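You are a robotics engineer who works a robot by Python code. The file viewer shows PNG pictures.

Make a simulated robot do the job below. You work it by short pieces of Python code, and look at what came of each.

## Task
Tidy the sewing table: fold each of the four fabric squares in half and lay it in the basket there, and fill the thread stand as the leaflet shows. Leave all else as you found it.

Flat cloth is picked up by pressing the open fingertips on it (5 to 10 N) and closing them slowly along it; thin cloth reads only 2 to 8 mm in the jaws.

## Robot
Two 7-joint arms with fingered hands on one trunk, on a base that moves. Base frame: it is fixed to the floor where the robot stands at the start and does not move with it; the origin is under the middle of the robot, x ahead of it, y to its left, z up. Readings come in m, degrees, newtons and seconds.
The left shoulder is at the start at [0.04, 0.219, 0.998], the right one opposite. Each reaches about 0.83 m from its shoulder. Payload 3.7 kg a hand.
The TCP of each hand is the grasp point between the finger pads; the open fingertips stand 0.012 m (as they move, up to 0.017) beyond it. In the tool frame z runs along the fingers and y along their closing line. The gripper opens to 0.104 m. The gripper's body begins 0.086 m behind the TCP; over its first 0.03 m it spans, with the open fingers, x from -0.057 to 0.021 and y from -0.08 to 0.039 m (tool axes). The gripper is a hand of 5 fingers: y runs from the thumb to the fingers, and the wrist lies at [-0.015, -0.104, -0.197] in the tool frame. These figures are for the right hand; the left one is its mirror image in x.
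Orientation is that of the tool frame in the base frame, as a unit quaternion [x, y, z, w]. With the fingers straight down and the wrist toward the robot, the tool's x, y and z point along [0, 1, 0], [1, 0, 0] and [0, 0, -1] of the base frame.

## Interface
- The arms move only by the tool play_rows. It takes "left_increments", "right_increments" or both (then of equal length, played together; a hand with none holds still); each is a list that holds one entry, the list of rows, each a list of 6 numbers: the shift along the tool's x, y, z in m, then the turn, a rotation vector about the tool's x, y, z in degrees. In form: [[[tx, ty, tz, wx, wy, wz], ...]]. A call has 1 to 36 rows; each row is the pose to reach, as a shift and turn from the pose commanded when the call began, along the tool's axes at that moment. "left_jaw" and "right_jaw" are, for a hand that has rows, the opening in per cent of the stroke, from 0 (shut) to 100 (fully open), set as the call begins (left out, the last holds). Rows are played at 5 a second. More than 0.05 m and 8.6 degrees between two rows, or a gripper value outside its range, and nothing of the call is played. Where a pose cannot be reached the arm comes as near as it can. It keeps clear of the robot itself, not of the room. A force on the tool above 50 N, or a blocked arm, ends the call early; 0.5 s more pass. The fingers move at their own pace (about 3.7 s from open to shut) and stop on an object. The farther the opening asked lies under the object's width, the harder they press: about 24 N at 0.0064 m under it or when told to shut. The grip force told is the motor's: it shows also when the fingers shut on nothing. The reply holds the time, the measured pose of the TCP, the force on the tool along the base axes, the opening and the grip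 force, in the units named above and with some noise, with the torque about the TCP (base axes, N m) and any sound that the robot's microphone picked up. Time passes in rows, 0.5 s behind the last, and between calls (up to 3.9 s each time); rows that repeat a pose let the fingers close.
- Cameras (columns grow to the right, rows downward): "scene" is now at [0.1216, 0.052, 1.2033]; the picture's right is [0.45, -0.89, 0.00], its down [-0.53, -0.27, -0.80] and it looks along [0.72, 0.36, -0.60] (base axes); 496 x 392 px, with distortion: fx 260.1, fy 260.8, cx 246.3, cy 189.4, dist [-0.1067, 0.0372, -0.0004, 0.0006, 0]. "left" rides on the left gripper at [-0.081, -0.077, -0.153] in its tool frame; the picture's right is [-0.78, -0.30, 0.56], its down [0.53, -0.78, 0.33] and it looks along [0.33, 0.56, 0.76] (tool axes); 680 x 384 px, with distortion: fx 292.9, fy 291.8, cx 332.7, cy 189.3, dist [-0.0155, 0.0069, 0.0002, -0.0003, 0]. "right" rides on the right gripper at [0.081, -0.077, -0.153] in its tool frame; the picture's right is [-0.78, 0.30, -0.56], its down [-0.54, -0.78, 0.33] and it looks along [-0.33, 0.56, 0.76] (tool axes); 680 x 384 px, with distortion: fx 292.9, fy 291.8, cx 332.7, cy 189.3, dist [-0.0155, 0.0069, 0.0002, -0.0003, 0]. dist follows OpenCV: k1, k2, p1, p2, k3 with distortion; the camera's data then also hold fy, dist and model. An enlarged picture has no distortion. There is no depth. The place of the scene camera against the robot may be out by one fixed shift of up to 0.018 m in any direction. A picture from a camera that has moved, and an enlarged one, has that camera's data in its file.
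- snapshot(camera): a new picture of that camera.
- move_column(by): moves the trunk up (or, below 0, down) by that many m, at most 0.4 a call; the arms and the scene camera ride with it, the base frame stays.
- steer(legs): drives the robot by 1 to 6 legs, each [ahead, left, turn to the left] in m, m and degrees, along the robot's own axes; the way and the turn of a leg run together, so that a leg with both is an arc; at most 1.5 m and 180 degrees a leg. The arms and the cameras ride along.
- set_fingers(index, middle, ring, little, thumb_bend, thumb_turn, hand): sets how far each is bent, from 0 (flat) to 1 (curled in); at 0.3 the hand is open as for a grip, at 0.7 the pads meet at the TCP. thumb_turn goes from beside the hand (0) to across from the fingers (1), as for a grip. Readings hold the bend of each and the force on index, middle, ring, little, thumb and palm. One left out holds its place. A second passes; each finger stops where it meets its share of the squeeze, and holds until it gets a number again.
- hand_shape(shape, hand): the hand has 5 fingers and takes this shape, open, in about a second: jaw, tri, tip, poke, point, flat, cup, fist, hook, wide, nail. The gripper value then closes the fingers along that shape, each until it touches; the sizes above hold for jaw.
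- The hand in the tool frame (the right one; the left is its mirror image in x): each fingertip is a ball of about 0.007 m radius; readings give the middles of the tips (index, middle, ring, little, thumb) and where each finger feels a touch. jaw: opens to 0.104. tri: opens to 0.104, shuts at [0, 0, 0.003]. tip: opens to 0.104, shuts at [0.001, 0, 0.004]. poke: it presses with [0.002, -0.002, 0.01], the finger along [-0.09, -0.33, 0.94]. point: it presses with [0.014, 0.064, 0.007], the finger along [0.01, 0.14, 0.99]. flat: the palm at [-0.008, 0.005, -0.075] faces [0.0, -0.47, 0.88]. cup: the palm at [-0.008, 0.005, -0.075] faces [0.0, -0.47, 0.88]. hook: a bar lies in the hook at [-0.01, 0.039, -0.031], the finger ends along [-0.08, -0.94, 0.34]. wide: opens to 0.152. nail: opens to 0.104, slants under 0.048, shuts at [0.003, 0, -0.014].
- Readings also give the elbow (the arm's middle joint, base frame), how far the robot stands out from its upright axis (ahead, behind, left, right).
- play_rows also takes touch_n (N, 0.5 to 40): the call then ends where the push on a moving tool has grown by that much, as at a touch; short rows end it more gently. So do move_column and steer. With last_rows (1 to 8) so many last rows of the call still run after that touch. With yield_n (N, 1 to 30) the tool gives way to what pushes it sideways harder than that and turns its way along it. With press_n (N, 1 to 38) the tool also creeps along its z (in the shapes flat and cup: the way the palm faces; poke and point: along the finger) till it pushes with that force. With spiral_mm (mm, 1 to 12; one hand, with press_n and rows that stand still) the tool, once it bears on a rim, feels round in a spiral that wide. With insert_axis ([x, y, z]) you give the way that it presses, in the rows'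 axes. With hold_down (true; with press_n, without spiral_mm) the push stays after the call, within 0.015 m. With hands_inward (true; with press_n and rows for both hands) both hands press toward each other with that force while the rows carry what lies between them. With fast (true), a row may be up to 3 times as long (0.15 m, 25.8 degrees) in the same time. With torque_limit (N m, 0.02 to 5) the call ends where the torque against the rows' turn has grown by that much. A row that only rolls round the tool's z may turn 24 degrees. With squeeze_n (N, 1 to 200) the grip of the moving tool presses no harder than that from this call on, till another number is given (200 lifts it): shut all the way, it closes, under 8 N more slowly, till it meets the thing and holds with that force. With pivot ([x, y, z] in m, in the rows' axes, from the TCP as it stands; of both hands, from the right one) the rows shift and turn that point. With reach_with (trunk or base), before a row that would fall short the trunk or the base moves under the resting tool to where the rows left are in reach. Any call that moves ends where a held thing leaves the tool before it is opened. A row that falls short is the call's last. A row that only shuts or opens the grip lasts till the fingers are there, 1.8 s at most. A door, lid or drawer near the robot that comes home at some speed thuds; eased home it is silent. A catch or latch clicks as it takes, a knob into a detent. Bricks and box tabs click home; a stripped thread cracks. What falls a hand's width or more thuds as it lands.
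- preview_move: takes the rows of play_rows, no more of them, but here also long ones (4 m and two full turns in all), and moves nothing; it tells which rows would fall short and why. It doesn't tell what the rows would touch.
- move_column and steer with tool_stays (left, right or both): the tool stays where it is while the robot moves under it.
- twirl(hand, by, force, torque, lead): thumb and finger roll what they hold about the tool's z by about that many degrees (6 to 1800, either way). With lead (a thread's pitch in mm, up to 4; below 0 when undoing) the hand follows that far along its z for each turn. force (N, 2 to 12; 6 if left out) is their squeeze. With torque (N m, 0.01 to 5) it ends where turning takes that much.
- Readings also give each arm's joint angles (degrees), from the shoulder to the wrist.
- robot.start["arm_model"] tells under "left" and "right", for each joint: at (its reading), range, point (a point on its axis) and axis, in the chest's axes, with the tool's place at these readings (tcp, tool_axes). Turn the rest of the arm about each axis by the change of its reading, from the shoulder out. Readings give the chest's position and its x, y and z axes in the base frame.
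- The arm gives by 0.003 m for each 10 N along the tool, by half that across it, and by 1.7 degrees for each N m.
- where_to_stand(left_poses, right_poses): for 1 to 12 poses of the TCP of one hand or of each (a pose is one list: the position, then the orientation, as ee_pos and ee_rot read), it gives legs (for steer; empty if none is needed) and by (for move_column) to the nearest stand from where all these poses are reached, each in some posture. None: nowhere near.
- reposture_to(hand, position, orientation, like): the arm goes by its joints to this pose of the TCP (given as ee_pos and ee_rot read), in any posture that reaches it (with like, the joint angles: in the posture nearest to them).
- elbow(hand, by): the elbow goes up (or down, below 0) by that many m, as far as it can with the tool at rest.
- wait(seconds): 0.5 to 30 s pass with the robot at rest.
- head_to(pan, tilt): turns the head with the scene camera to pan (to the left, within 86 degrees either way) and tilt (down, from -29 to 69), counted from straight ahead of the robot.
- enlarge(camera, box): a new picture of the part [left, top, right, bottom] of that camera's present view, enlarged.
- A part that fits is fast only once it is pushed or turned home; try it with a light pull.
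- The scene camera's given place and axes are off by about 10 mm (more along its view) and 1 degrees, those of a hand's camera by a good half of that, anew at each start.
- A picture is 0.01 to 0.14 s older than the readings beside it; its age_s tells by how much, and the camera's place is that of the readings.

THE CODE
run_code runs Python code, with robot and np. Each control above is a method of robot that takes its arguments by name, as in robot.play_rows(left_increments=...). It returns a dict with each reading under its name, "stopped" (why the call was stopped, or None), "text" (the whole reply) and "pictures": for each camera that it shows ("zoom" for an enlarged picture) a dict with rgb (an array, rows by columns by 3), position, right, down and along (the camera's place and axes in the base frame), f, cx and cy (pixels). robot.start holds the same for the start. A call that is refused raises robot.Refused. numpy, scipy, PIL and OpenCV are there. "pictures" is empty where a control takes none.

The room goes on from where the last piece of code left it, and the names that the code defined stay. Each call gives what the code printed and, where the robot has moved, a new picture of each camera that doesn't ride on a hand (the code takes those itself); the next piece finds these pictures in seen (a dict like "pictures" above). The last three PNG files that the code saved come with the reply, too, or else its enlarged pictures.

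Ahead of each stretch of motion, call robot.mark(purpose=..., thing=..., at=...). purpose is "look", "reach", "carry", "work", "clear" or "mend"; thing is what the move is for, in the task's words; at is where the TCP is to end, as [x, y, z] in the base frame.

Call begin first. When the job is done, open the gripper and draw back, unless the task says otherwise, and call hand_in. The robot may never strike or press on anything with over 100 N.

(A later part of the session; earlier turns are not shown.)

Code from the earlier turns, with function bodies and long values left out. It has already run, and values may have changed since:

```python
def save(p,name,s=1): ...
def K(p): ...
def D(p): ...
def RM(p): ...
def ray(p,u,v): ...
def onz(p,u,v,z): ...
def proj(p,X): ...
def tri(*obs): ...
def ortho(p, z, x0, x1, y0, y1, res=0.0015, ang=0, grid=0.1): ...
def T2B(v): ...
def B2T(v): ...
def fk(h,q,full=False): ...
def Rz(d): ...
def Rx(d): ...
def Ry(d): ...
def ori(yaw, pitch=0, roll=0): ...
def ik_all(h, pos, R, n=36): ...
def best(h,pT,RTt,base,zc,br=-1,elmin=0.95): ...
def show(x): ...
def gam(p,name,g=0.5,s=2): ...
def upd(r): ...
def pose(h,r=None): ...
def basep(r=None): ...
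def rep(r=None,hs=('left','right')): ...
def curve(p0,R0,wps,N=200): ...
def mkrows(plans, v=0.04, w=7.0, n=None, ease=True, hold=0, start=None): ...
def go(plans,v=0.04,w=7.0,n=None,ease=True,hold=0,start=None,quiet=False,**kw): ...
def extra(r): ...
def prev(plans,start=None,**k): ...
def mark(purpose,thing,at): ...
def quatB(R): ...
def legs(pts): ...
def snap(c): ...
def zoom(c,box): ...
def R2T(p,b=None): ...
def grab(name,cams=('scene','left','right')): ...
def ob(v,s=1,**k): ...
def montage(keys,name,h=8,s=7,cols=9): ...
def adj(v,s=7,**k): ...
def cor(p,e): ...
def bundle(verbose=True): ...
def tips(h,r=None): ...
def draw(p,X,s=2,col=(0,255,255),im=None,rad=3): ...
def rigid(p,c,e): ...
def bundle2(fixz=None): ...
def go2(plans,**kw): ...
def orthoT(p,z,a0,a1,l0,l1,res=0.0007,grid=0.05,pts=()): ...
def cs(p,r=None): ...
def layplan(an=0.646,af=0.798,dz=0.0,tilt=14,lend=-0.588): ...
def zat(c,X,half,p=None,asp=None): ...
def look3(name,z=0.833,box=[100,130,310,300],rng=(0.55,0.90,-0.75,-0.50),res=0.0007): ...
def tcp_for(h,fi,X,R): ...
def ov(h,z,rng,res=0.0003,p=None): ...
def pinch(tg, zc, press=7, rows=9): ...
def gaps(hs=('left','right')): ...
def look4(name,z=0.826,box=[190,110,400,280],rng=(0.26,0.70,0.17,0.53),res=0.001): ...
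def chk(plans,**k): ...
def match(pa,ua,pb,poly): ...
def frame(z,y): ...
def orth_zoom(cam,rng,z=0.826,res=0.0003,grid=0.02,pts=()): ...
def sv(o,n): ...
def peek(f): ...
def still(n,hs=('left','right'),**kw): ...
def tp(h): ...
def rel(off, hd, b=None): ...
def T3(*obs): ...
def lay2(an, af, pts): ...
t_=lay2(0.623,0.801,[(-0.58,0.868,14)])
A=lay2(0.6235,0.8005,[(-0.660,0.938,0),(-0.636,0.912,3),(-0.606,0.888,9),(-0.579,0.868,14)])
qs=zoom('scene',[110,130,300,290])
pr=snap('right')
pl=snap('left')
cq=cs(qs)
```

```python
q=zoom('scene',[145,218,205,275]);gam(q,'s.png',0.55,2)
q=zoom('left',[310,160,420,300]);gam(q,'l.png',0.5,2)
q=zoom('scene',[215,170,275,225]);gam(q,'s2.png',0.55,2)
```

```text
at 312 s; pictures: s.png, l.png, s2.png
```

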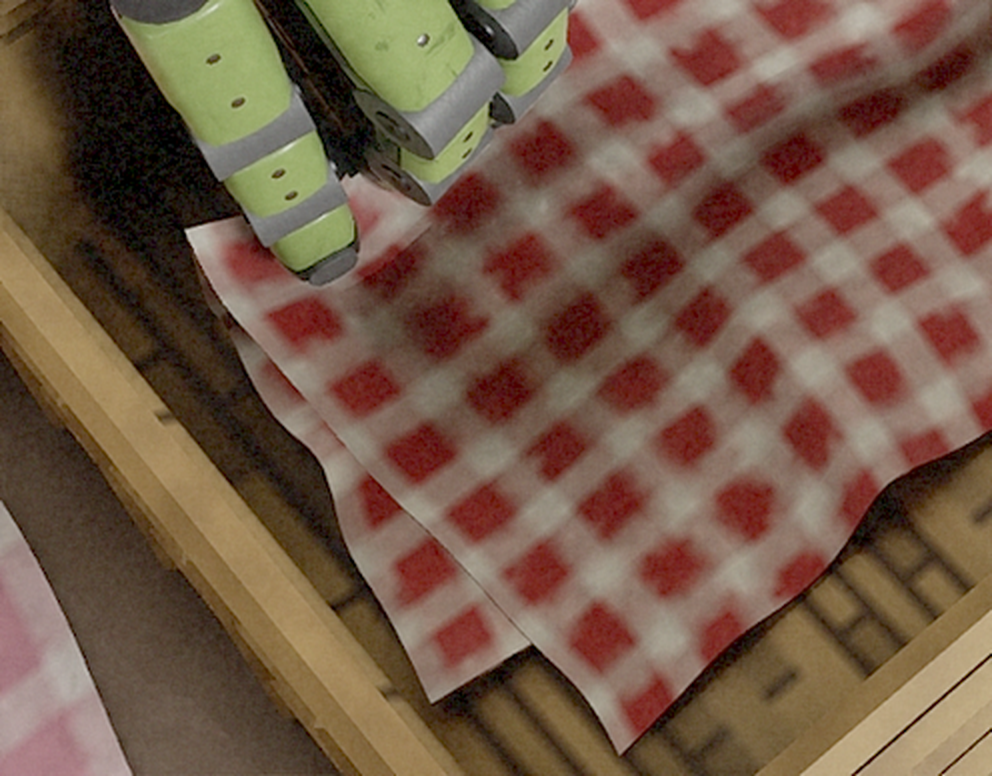

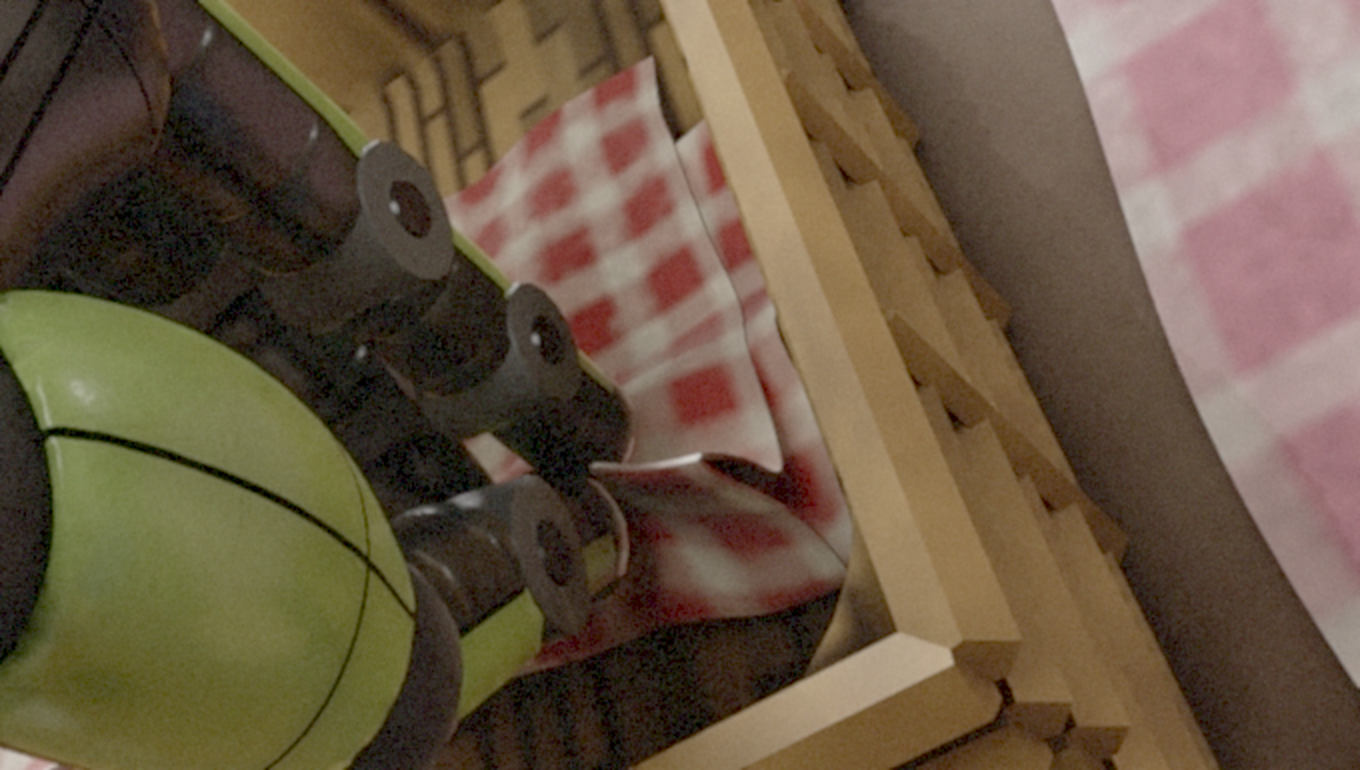

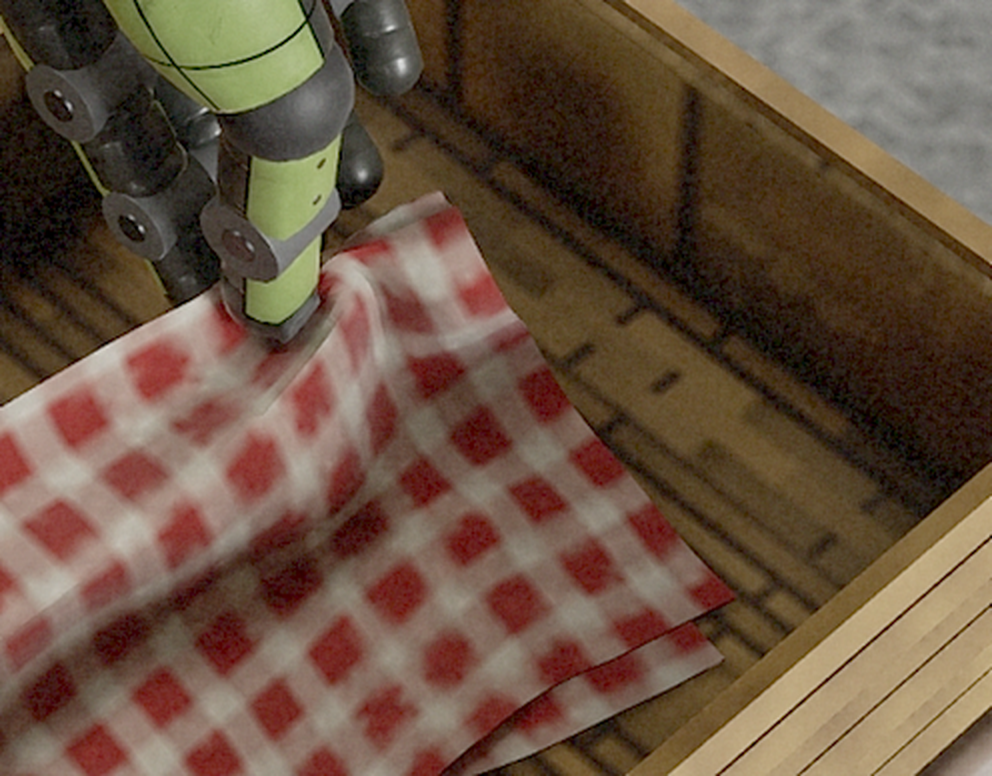

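```python
def lay3(an,af,pts):
    # pts: (l_near,l_far,z,tilt)
    return {'left':[(np.array([an,ln,z]),ori(-90,t)) for ln,lf,z,t in pts],'right':[(np.array([af,lf,z]),ori(90,-t)) for ln,lf,z,t in pts]}
A=lay3(0.626,0.802,[(-0.61,-0.61,0.915,6),(-0.655,-0.652,0.957,0),(-0.702,-0.694,0.962,0)])
chk(A)
mark('mend','red fabric square',[0.626,-0.578,0.867])
r=go2(A,v=0.02,w=4,hold=2)
qs=zoom('scene',[140,140,310,290]);gam(qs,'s.png',0.55,2)
pr=snap('right');gam(pr,'r.png',0.5,2)
```

```text
t 315.3 stopped None base [ 0.4556 -0.9988 45.2   ] chest 1.1973
  left [ 0.6276 -0.7023  0.9618] zax [-0.001 -0.002 -1.   ] yaw -90.0 F [ 0.4  0.  -0.3] w 0.0 ff [0.0, 0.0, 0.1, 0.0, 0.1, 0.1] q [  96   40 -105  110  127  -66  -78]
  right [ 0.8029 -0.6942  0.9622] zax [ 0.004  0.    -1.   ] yaw 89.8 F [-0.1  0.3  0.4] w 0.0 ff [0.1, 0.1, 0.0, 0.0, 0.1, 0.0] q [ 109   32 -120  114   66  -38   51]
   > left joints allow a turn about the tool's z of: [140.0, -60.0]
   > right joints allow a turn about the tool's z of: [140.0, -10.0]
at 315 s; pictures: scene, s.png, r.png
```

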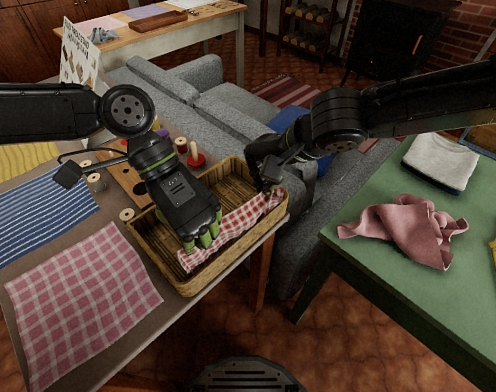

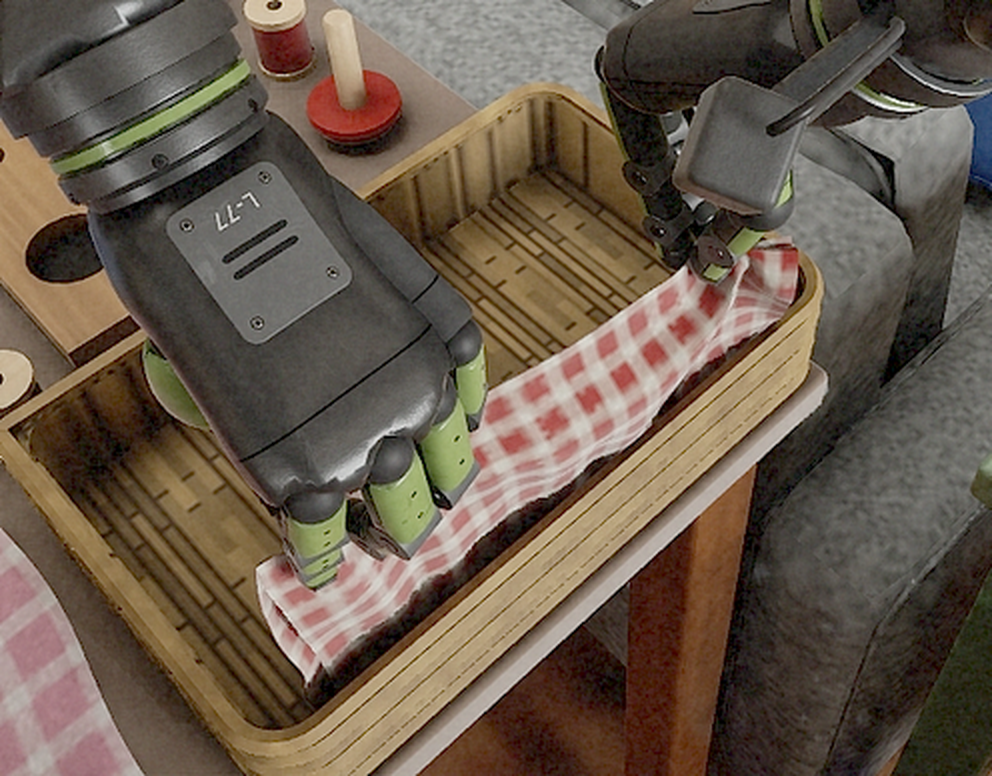

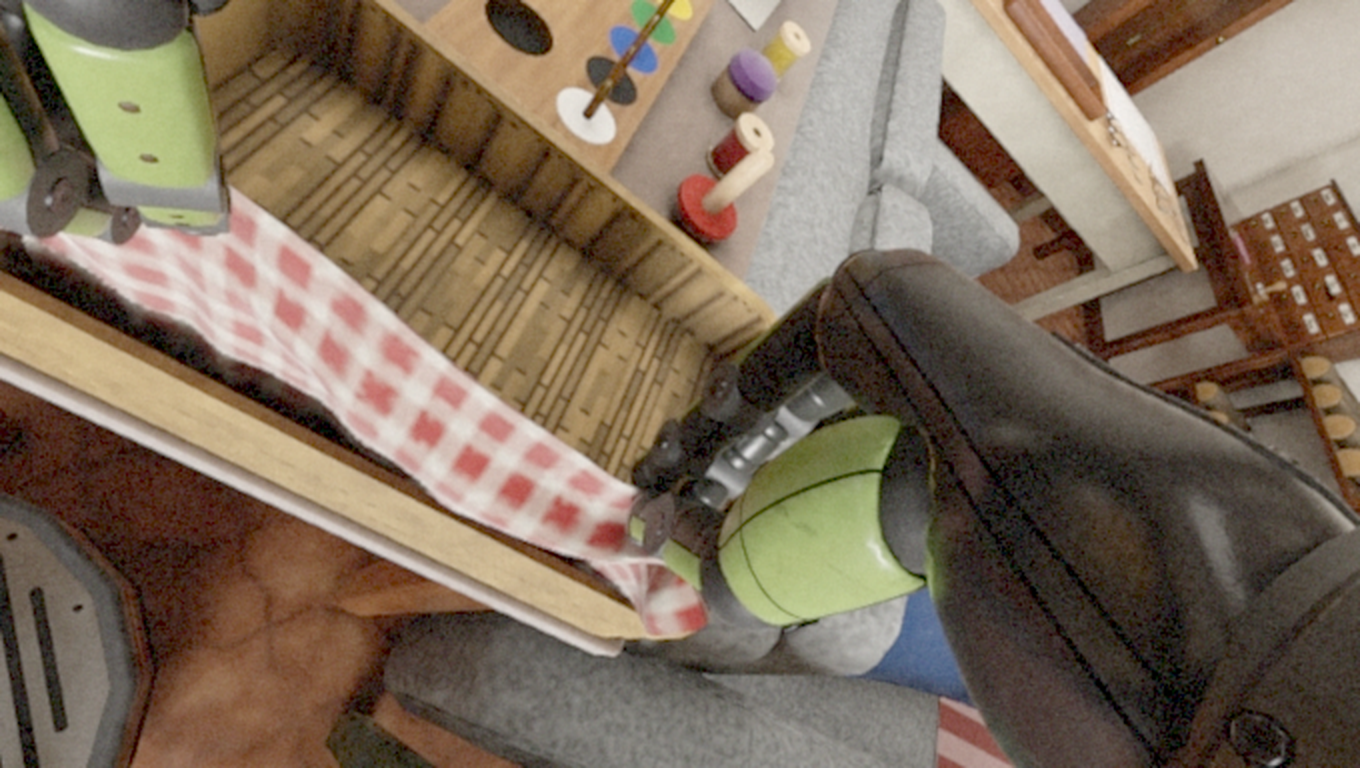

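```python
A=lay3(0.6265,0.8025,[(-0.695,-0.689,0.942,0),(-0.670,-0.667,0.921,2),(-0.633,-0.632,0.897,7),(-0.60,-0.60,0.879,12),(-0.577,-0.577,0.867,14)])
chk(A)
r=go2(A,v=0.013,w=3)
gaps()
look3('b3')
q=zoom('scene',[140,165,290,285]);gam(q,'s2.png',0.55,2)
```

```text
t 319.4 stopped None base [ 0.4556 -0.9988 45.2   ] chest 1.1974
  left [ 0.6279 -0.5768  0.8669] zax [ 0.001 -0.24  -0.971] yaw -90.2 F [ 1.5  0.2 -0.6] w 0.0 ff [0.1, 0.0, 0.0, 0.0, 0.0, 0.1] q [  79   38 -103   71  138  -85 -114]
  right [ 0.8036 -0.5765  0.8671] zax [ 0.002 -0.238 -0.971] yaw 89.9 F [-0.8  0.7 -0.5] w 0.0 ff [0.1, 0.0, 0.0, 0.0, 0.0, 0.0] q [  91    5 -115   67   92  -45   20]
   > left joints allow a turn about the tool's z of: [80.0, -80.0]
   > right joints allow a turn about the tool's z of: [90.0, -50.0]
left gaps [0.0138 0.0136] [[-0.0067, 0.0022, 0.0038], [0.0117, -0.003, 0.0026], [-0.0001, -0.0098, 0.0023]] [0.1, 0.0, 0.0, 0.0, 0.0, 0.1]
right gaps [0.0144 0.0152] [[0.0059, 0.0015, 0.0037], [-0.0104, -0.0026, 0.0029], [0.0015, -0.012, 0.0014]] [0.1, 0.0, 0.0, 0.0, 0.0, 0.0]
at 319 s; pictures: scene, s.png, o.png, s2.png
```

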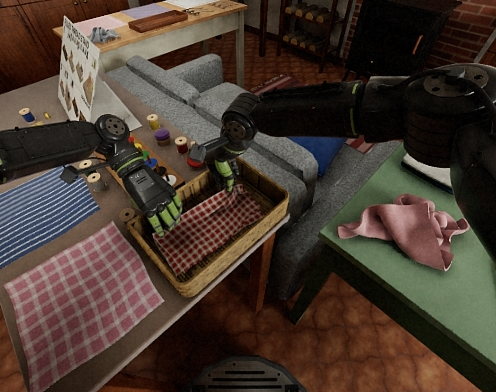

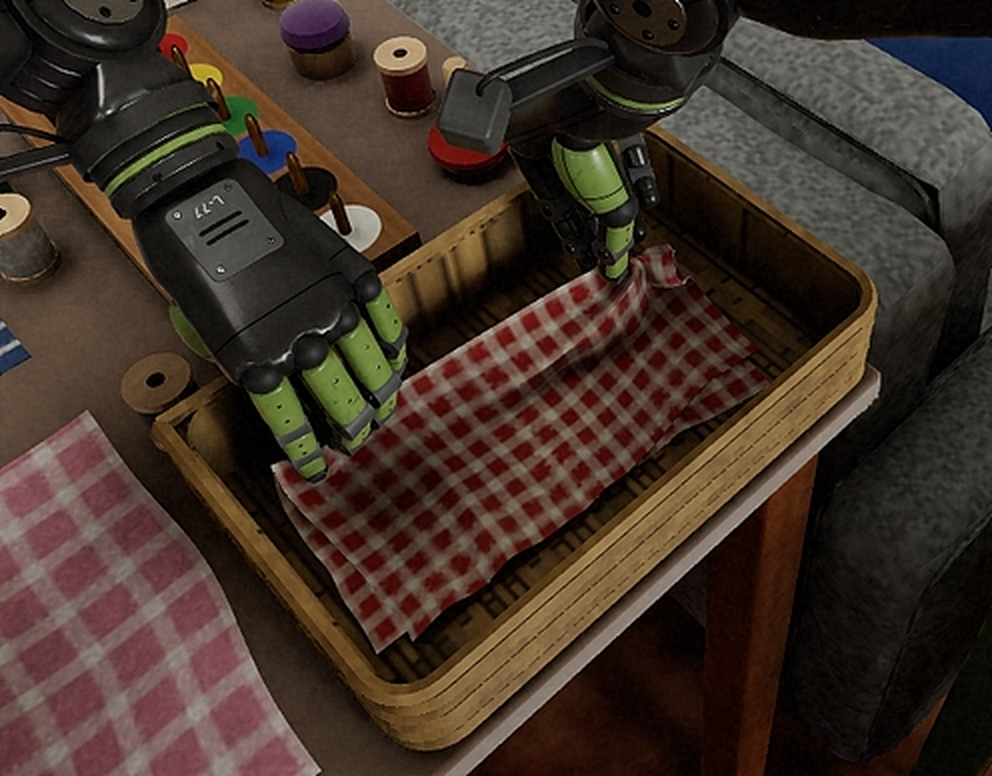

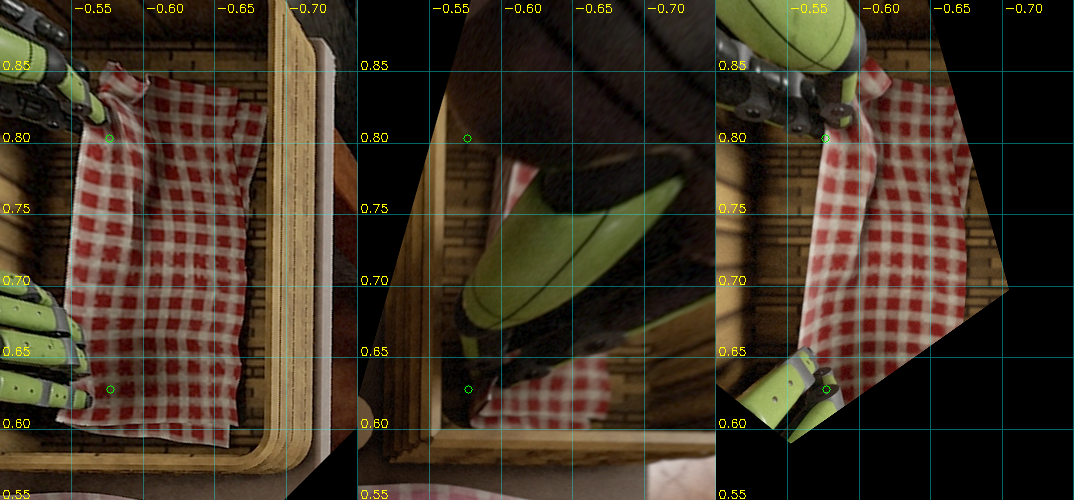

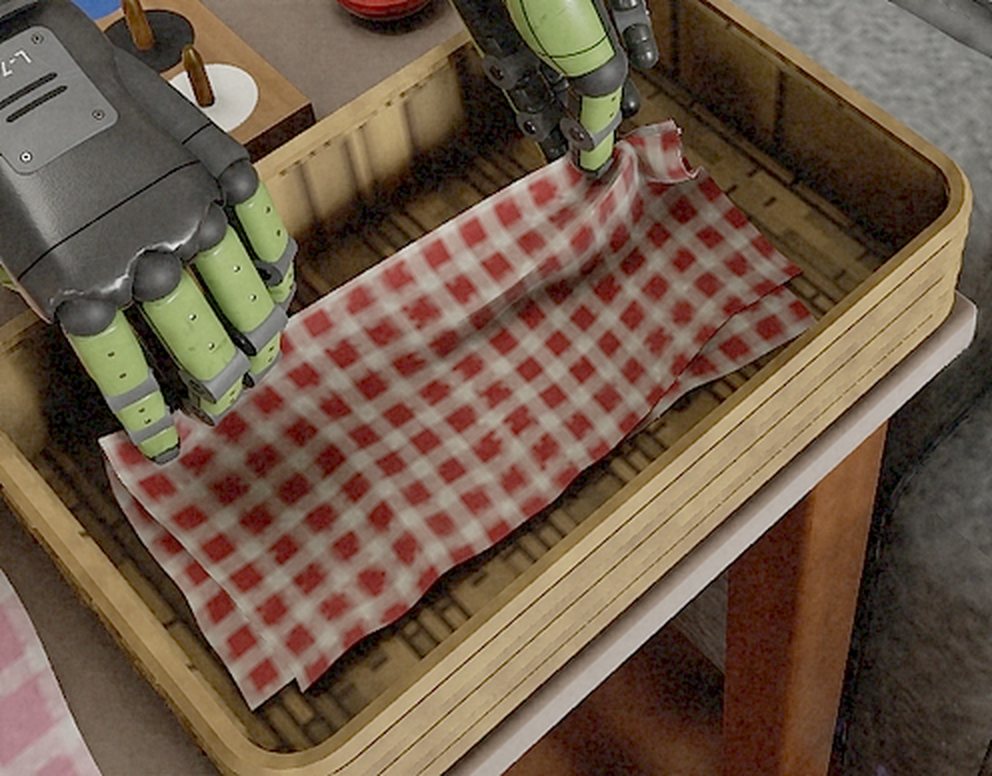

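```python
mark('clear','red fabric square',[0.626,-0.66,1.03])
r=still(4,left_jaw=22,right_jaw=22);rep(r)
A=lay3(0.6265,0.8025,[(-0.579,-0.579,0.89,12),(-0.59,-0.59,0.93,8),(-0.66,-0.66,1.03,0)])
chk(A)
r=go2(A,v=0.02,w=4)
look3('b4')
q=zoom('scene',[140,165,290,285]);gam(q,'s2.png',0.55,2)
```

```text
t 321.3 stopped None base [ 0.4556 -0.9988 45.2   ] chest 1.1974
  left [ 0.6278 -0.5768  0.8669] zax [-0.001 -0.239 -0.971] yaw -90.3 F [ 0.3  0.4 -0.6] w 0.0244 ff [0.0, 0.0, 0.1, 0.1, 0.1, 0.0] q [  79   38 -103   71  138  -85 -114]
  right [ 0.804  -0.5767  0.867 ] zax [ 0.002 -0.238 -0.971] yaw 89.9 F [ 0.2  0.5 -0.3] w 0.0244 ff [0.0, 0.1, 0.0, 0.0, 0.0, 0.0] q [  91    5 -115   67   92  -45   20]
t 325.2 stopped None base [ 0.4556 -0.9988 45.2   ] chest 1.199
  left [ 0.6278 -0.6605  1.0299] zax [ 0.003 -0.004 -1.   ] yaw -90.0 F [ 0.2  0.3 -0.5] w 0.0244 ff [0.1, 0.0, 0.1, 0.0, 0.0, 0.1] q [ 102   43 -101  105  135  -77  -81]
  right [ 0.8028 -0.6599  1.0304] zax [ 0.002 -0.001 -1.   ] yaw 90.0 F [-0.1  0.2  0.4] w 0.0244 ff [0.0, 0.1, 0.0, 0.0, 0.0, 0.0] q [ 112   29 -111  106   82  -44   39]
   > left joints allow a turn about the tool's z of: [120.0, -250.0]
   > right joints allow a turn about the tool's z of: [170.0, -170.0]
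at 325 s; pictures: scene, s.png, o.png, s2.png
```

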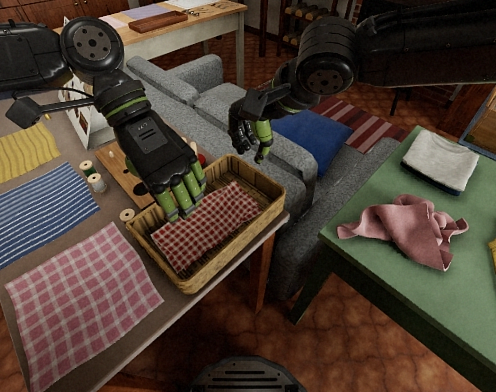

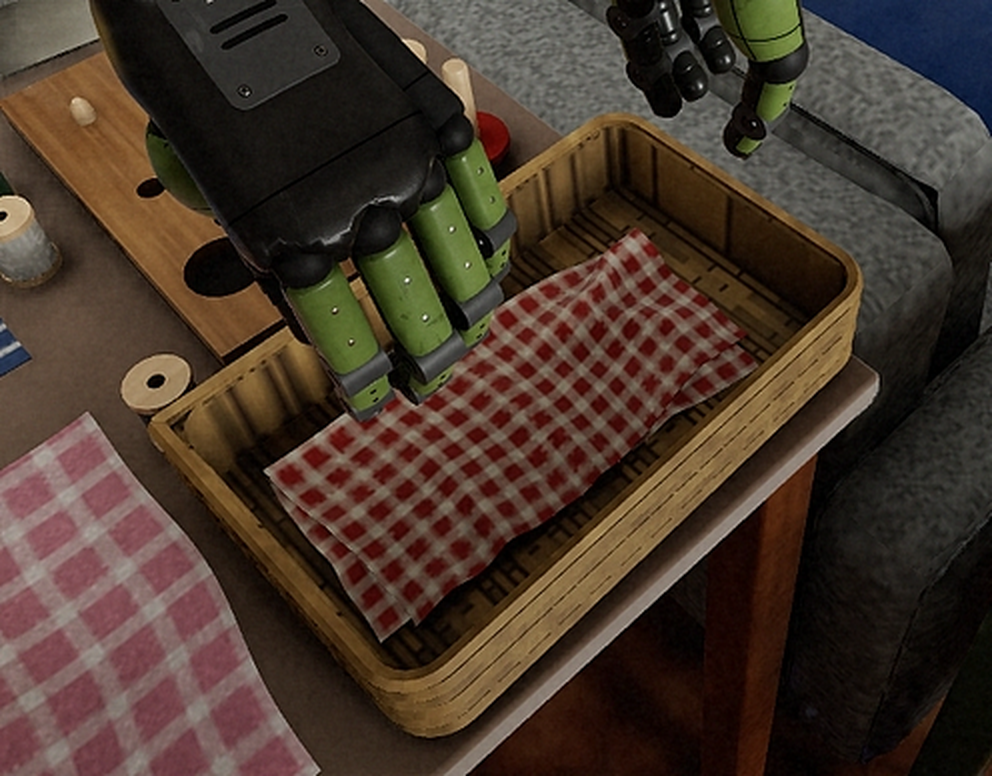

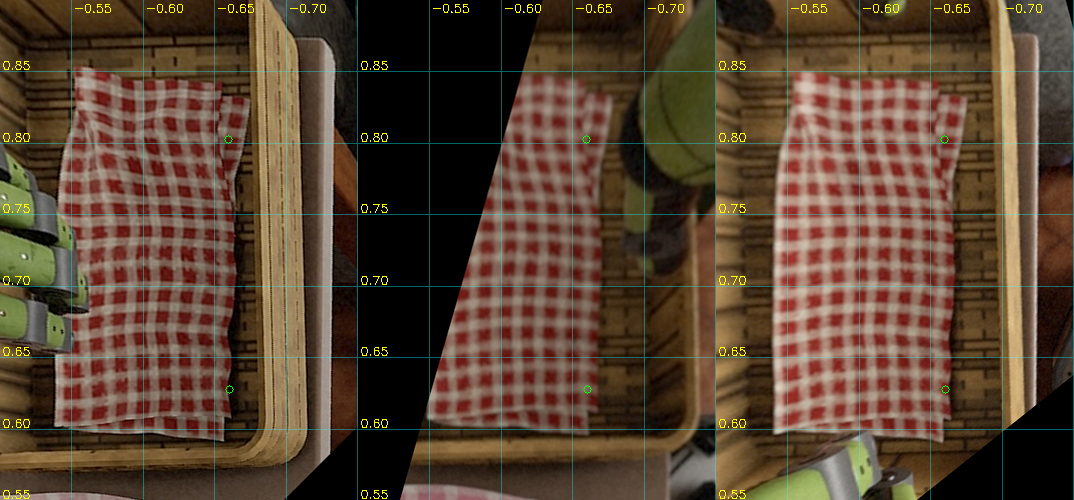

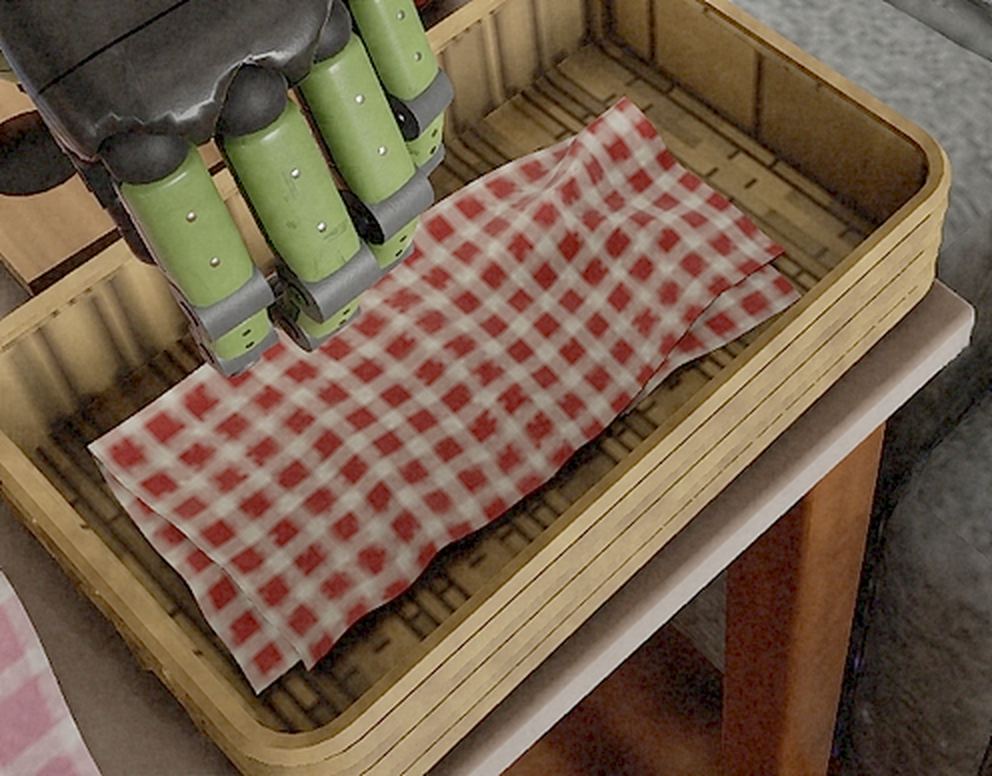

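```python
ims=[orth_zoom(c,(0.55,0.91,-0.76,-0.47),z=0.888,res=0.0007,grid=0.05) for c in ('scene','left','right')]
def hcat(ims):
    ims=[np.array(i) for i in ims];H=max(i.shape[0] for i in ims)
    return np.hstack([np.pad(i,((0,H-i.shape[0]),(0,4),(0,0))) for i in ims])
sv(hcat(ims),'o1.png')
o=orth_zoom('scene',(0.26,0.60,-0.73,-0.38),z=0.826,res=0.0004,grid=0.05);sv(o,'o2.png')
G=grab('afterred')
```

```text
at 325 s; pictures: o1.png, o2.png
```

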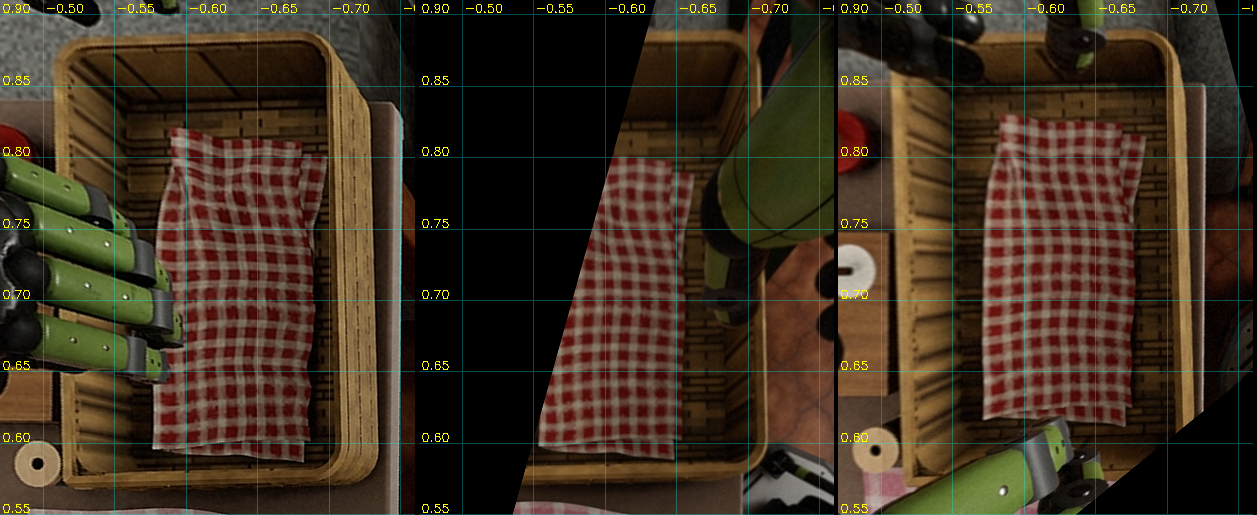

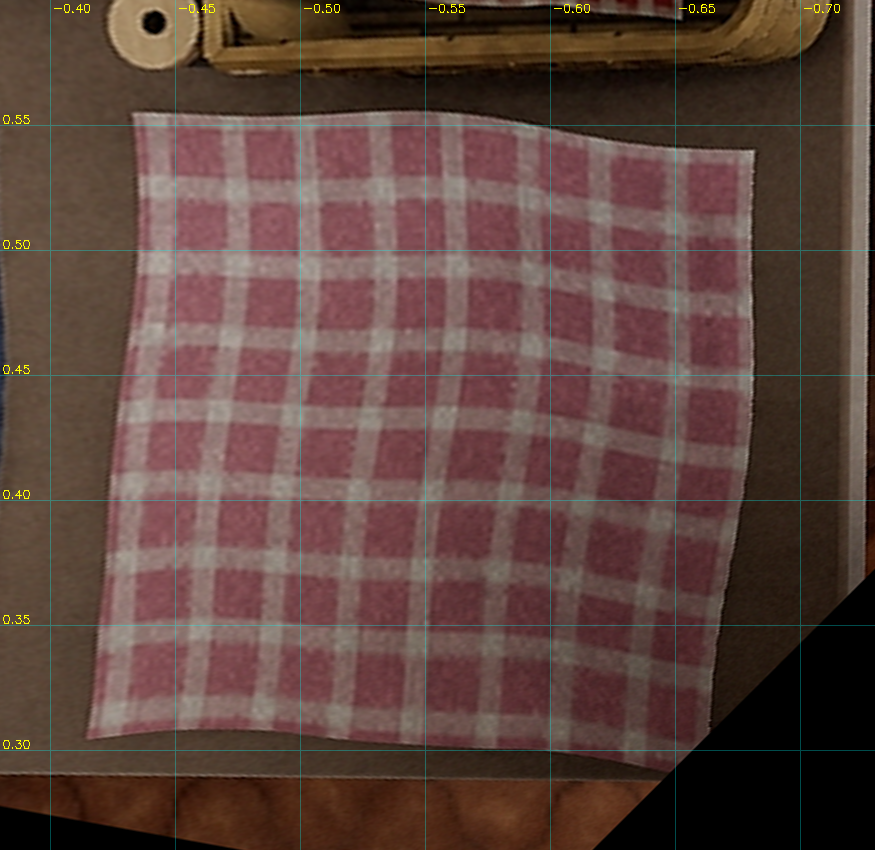

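```python
mark('reach','pink fabric square',[0.325,-0.54,0.90])
r=robot.steer(legs=legs([(0.25,-1.008,45),(0.125,-0.955,45)]));upd(r);CMD={};rep(r)
A={'left':[(np.array([0.325,-0.542,0.90]),ori(-93))],'right':[(np.array([0.512,-0.557,0.90]),ori(88))]}
A2={'left':A['left']+[(np.array([0.325,-0.542,0.835]),ori(-93))],'right':A['right']+[(np.array([0.512,-0.557,0.835]),ori(88))]}
chk(A2)
r=go2(A,v=0.03,w=4,left_jaw=40,right_jaw=40)
o2=orth_zoom('right',(0.42,0.58,-0.70,-0.41),res=0.0003,grid=0.05);sv(o2,'o2.png')
o3=orth_zoom('left',(0.27,0.42,-0.69,-0.40),res=0.0003,grid=0.05);sv(o3,'o3.png')
o1=orth_zoom('scene',(0.27,0.58,-0.70,-0.40),res=0.0003,grid=0.05);sv(o1,'o1.png')
```

```text
t 328.4 stopped None base [ 0.1235 -0.9565 45.1   ] chest 1.1989
  left [ 0.2957 -0.6173  1.0301] zax [ 0.002 -0.001 -1.   ] yaw -90.0 F [ 0.4  0.1 -0.6] w 0.0244 ff [0.0, 0.0, 0.0, 0.1, 0.1, 0.1] q [ 102   43 -101  105  135  -77  -81]
  right [ 0.4715 -0.6173  1.0303] zax [ 0.002 -0.001 -1.   ] yaw 90.0 F [-0.4  0.4  0.4] w 0.0244 ff [0.0, 0.0, 0.0, 0.0, 0.0, 0.0] q [ 112   29 -111  106   82  -44   39]
t 330.5 stopped None base [ 0.1236 -0.9565 45.1   ] chest 1.2002
  left [ 0.3256 -0.5423  0.8998] zax [-0.002  0.001 -1.   ] yaw -92.8 F [ 0.6  0.1 -0.4] w 0.042 ff [0.0, 0.1, 0.0, 0.0, 0.0, 0.0] q [  88   36 -105   81  128  -78 -102]
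  right [ 0.5127 -0.5569  0.9002] zax [-0.001  0.003 -1.   ] yaw 87.9 F [-0.2  0.2  0.4] w 0.0384 ff [0.1, 0.0, 0.1, 0.1, 0.1, 0.0] q [  94   20 -116   85   74  -33   36]
   > left joints allow a turn about the tool's z of: [100.0, -70.0]
   > right joints allow a turn about the tool's z of: [130.0, 0.0]
at 331 s; pictures: scene, o2.png, o3.png, o1.png
```

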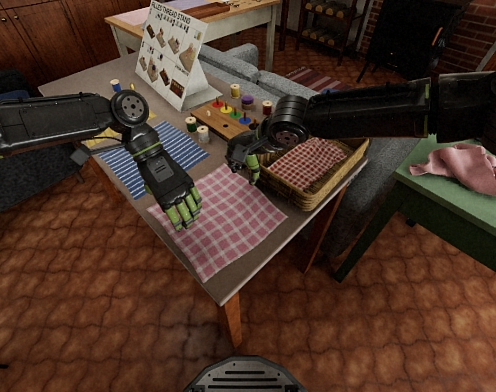

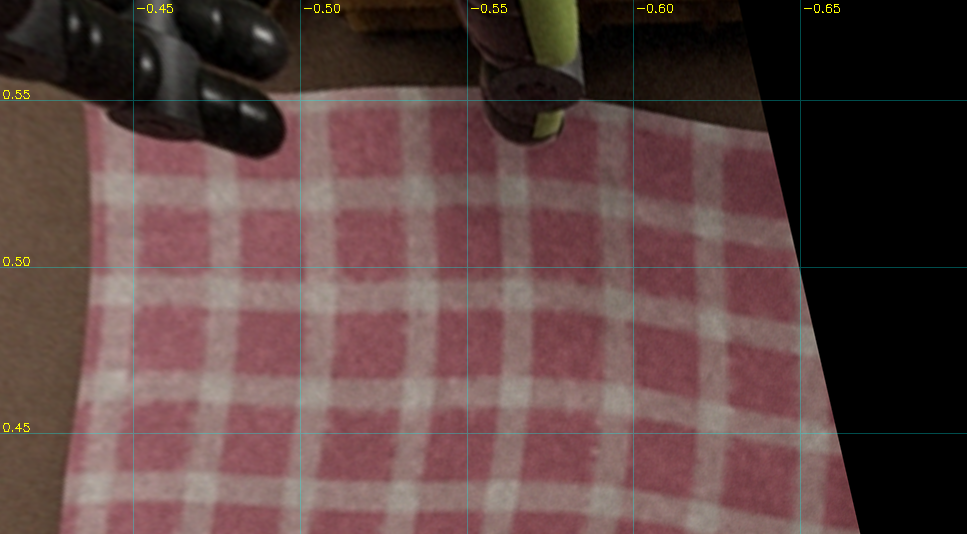

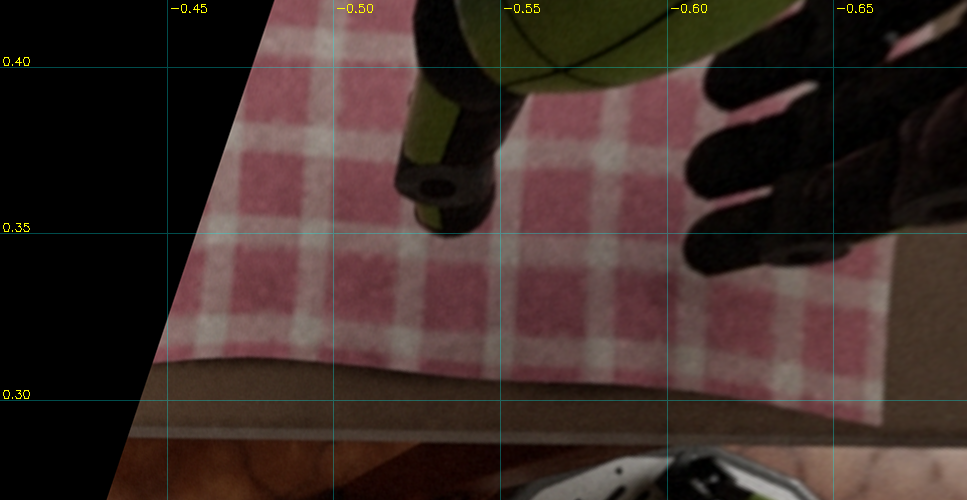

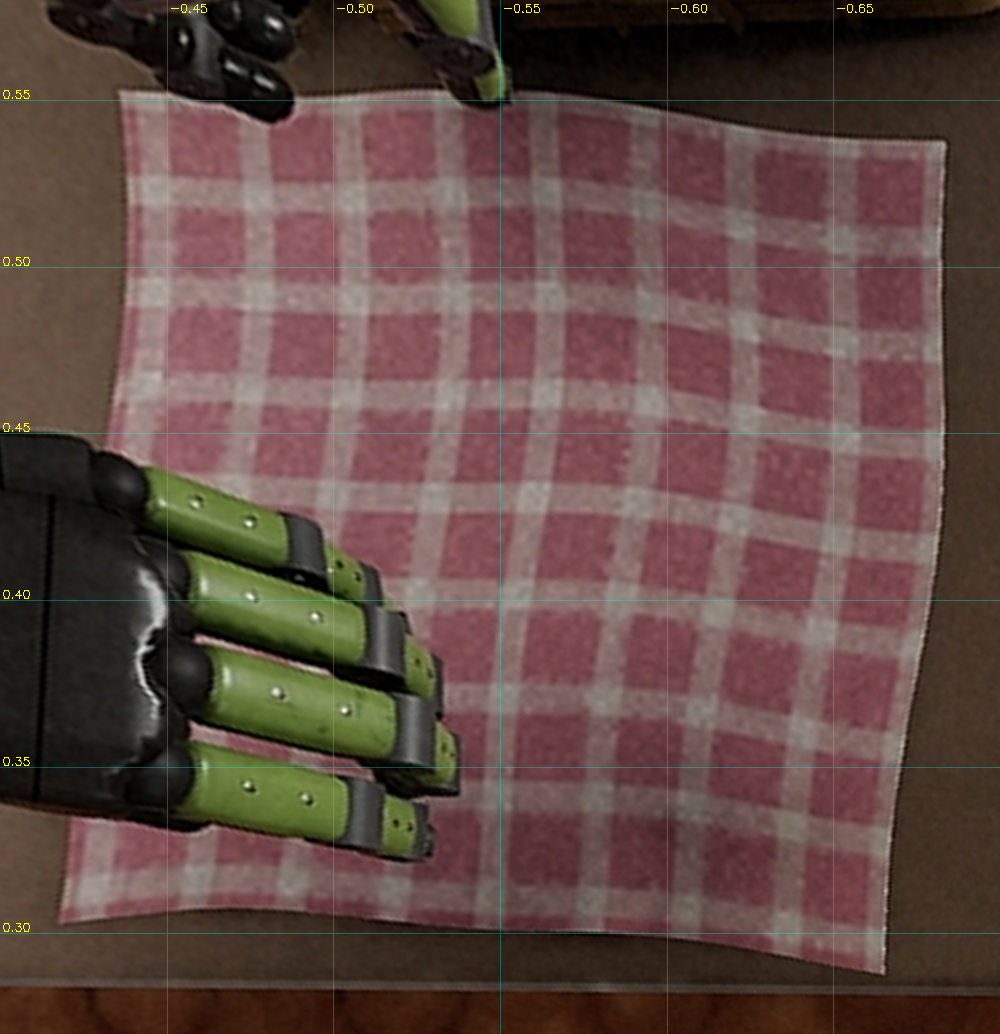

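```python
def tent_pinch(name,near,far,yn=-90,yf=90,rf=-3,zc=0.8365):
    RN=ori(yn);RF=ori(yf,0,rf)
    mark('reach',name,[near[0],near[1],zc])
    A={'left':[(np.array([*near,zc+0.012]),RN)],'right':[(np.array([*far,zc+0.012]),RF)]}
    r=go2(A,v=0.025,w=4,quiet=True)
    r=go2({'left':[(np.array([*near,zc+0.001]),RN)],'right':[(np.array([*far,zc+0.001]),RF)]},v=0.004,ease=False,touch_n=3,quiet=True)
    rep(r)
    mark('work',name,[near[0],near[1],zc])
    r=still(5,press_n=7);rep(r)
    r=still(9,press_n=7,left_jaw=0,right_jaw=0);rep(r)
    gaps()
    return RN,RF
print(ori(90,0,-3)[:,2])
RN,RF=tent_pinch('pink fabric square',(0.326,-0.546),(0.511,-0.562),yn=-93,yf=90)
o2=orth_zoom('right',(0.42,0.58,-0.70,-0.41),res=0.0003,grid=0.05);sv(o2,'o2.png')
o3=orth_zoom('left',(0.27,0.42,-0.69,-0.40),res=0.0003,grid=0.05);sv(o3,'o3.png')
o1=orth_zoom('scene',(0.27,0.58,-0.70,-0.40),res=0.0003,grid=0.05);sv(o1,'o1.png')
```

```text
[ 0.0523 -0.     -0.9986]
t 332.9 stopped None base [ 0.1236 -0.9565 45.1   ] chest 1.2005
  left [ 0.327  -0.5464  0.8374] zax [-0.001 -0.002 -1.   ] yaw -92.8 F [ 0.3 -0.3 -0.6] w 0.042 ff [0.0, 0.1, 0.0, 0.1, 0.0, 0.0] q [  81   33 -107   76  126  -74 -107]
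  right [ 0.5115 -0.5615  0.8372] zax [ 0.052  0.001 -0.999] yaw 89.9 F [-0.2  0.1  0.6] w 0.0384 ff [0.0, 0.0, 0.0, 0.0, 0.0, 0.0] q [  88   17 -119   81   63  -29   40]
t 334.4 stopped None base [ 0.1235 -0.9566 45.1   ] chest 1.2009
  left [ 0.3271 -0.546   0.8362] zax [ 0.003  0.005 -1.   ] yaw -92.8 F [-0.9  0.5  8.9] w 0.0416 ff [0.0, 0.1, 0.0, 0.1, 1.9, 0.0] q [  80   33 -106   76  126  -74 -107]
  right [ 0.5114 -0.5617  0.8356] zax [ 0.052  0.006 -0.999] yaw 90.0 F [-0.  -0.8  7.1] w 0.0412 ff [1.8, 0.1, 0.0, 0.0, 0.3, 0.1] q [  87   17 -118   81   63  -29   40]
t 339.0 stopped None base [ 0.1236 -0.9565 45.1   ] chest 1.2009
  left [ 0.3287 -0.5469  0.8361] zax [ 0.006 -0.001 -1.   ] yaw -92.8 F [2.3 0.3 6. ] w 0.0 ff [0.0, 0.1, 0.0, 0.0, 0.1, 0.0] q [  80   33 -106   76  126  -74 -107]
  right [ 0.511  -0.5606  0.8348] zax [ 0.05   0.007 -0.999] yaw 90.0 F [-1.9 -0.7  8.9] w 0.0 ff [0.1, 0.1, 0.0, 0.0, 0.0, 0.1] q [  87   17 -118   81   62  -28   40]
left gaps [0.0145 0.0143] [[-0.0058, 0.0144, 0.0034], [0.0096, -0.0001, 0.0042], [-0.0042, 0.0003, 0.0004]] [0.0, 0.1, 0.0, 0.0, 0.1, 0.0]
right gaps [0.0087 0.0106] [[0.0057, 0.0021, 0.0036], [-0.0129, -0.0008, 0.0038], [-0.0027, 0.0009, 0.0016]] [0.1, 0.1, 0.0, 0.0, 0.0, 0.1]
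at 339 s; pictures: scene, o2.png, o3.png, o1.png
```

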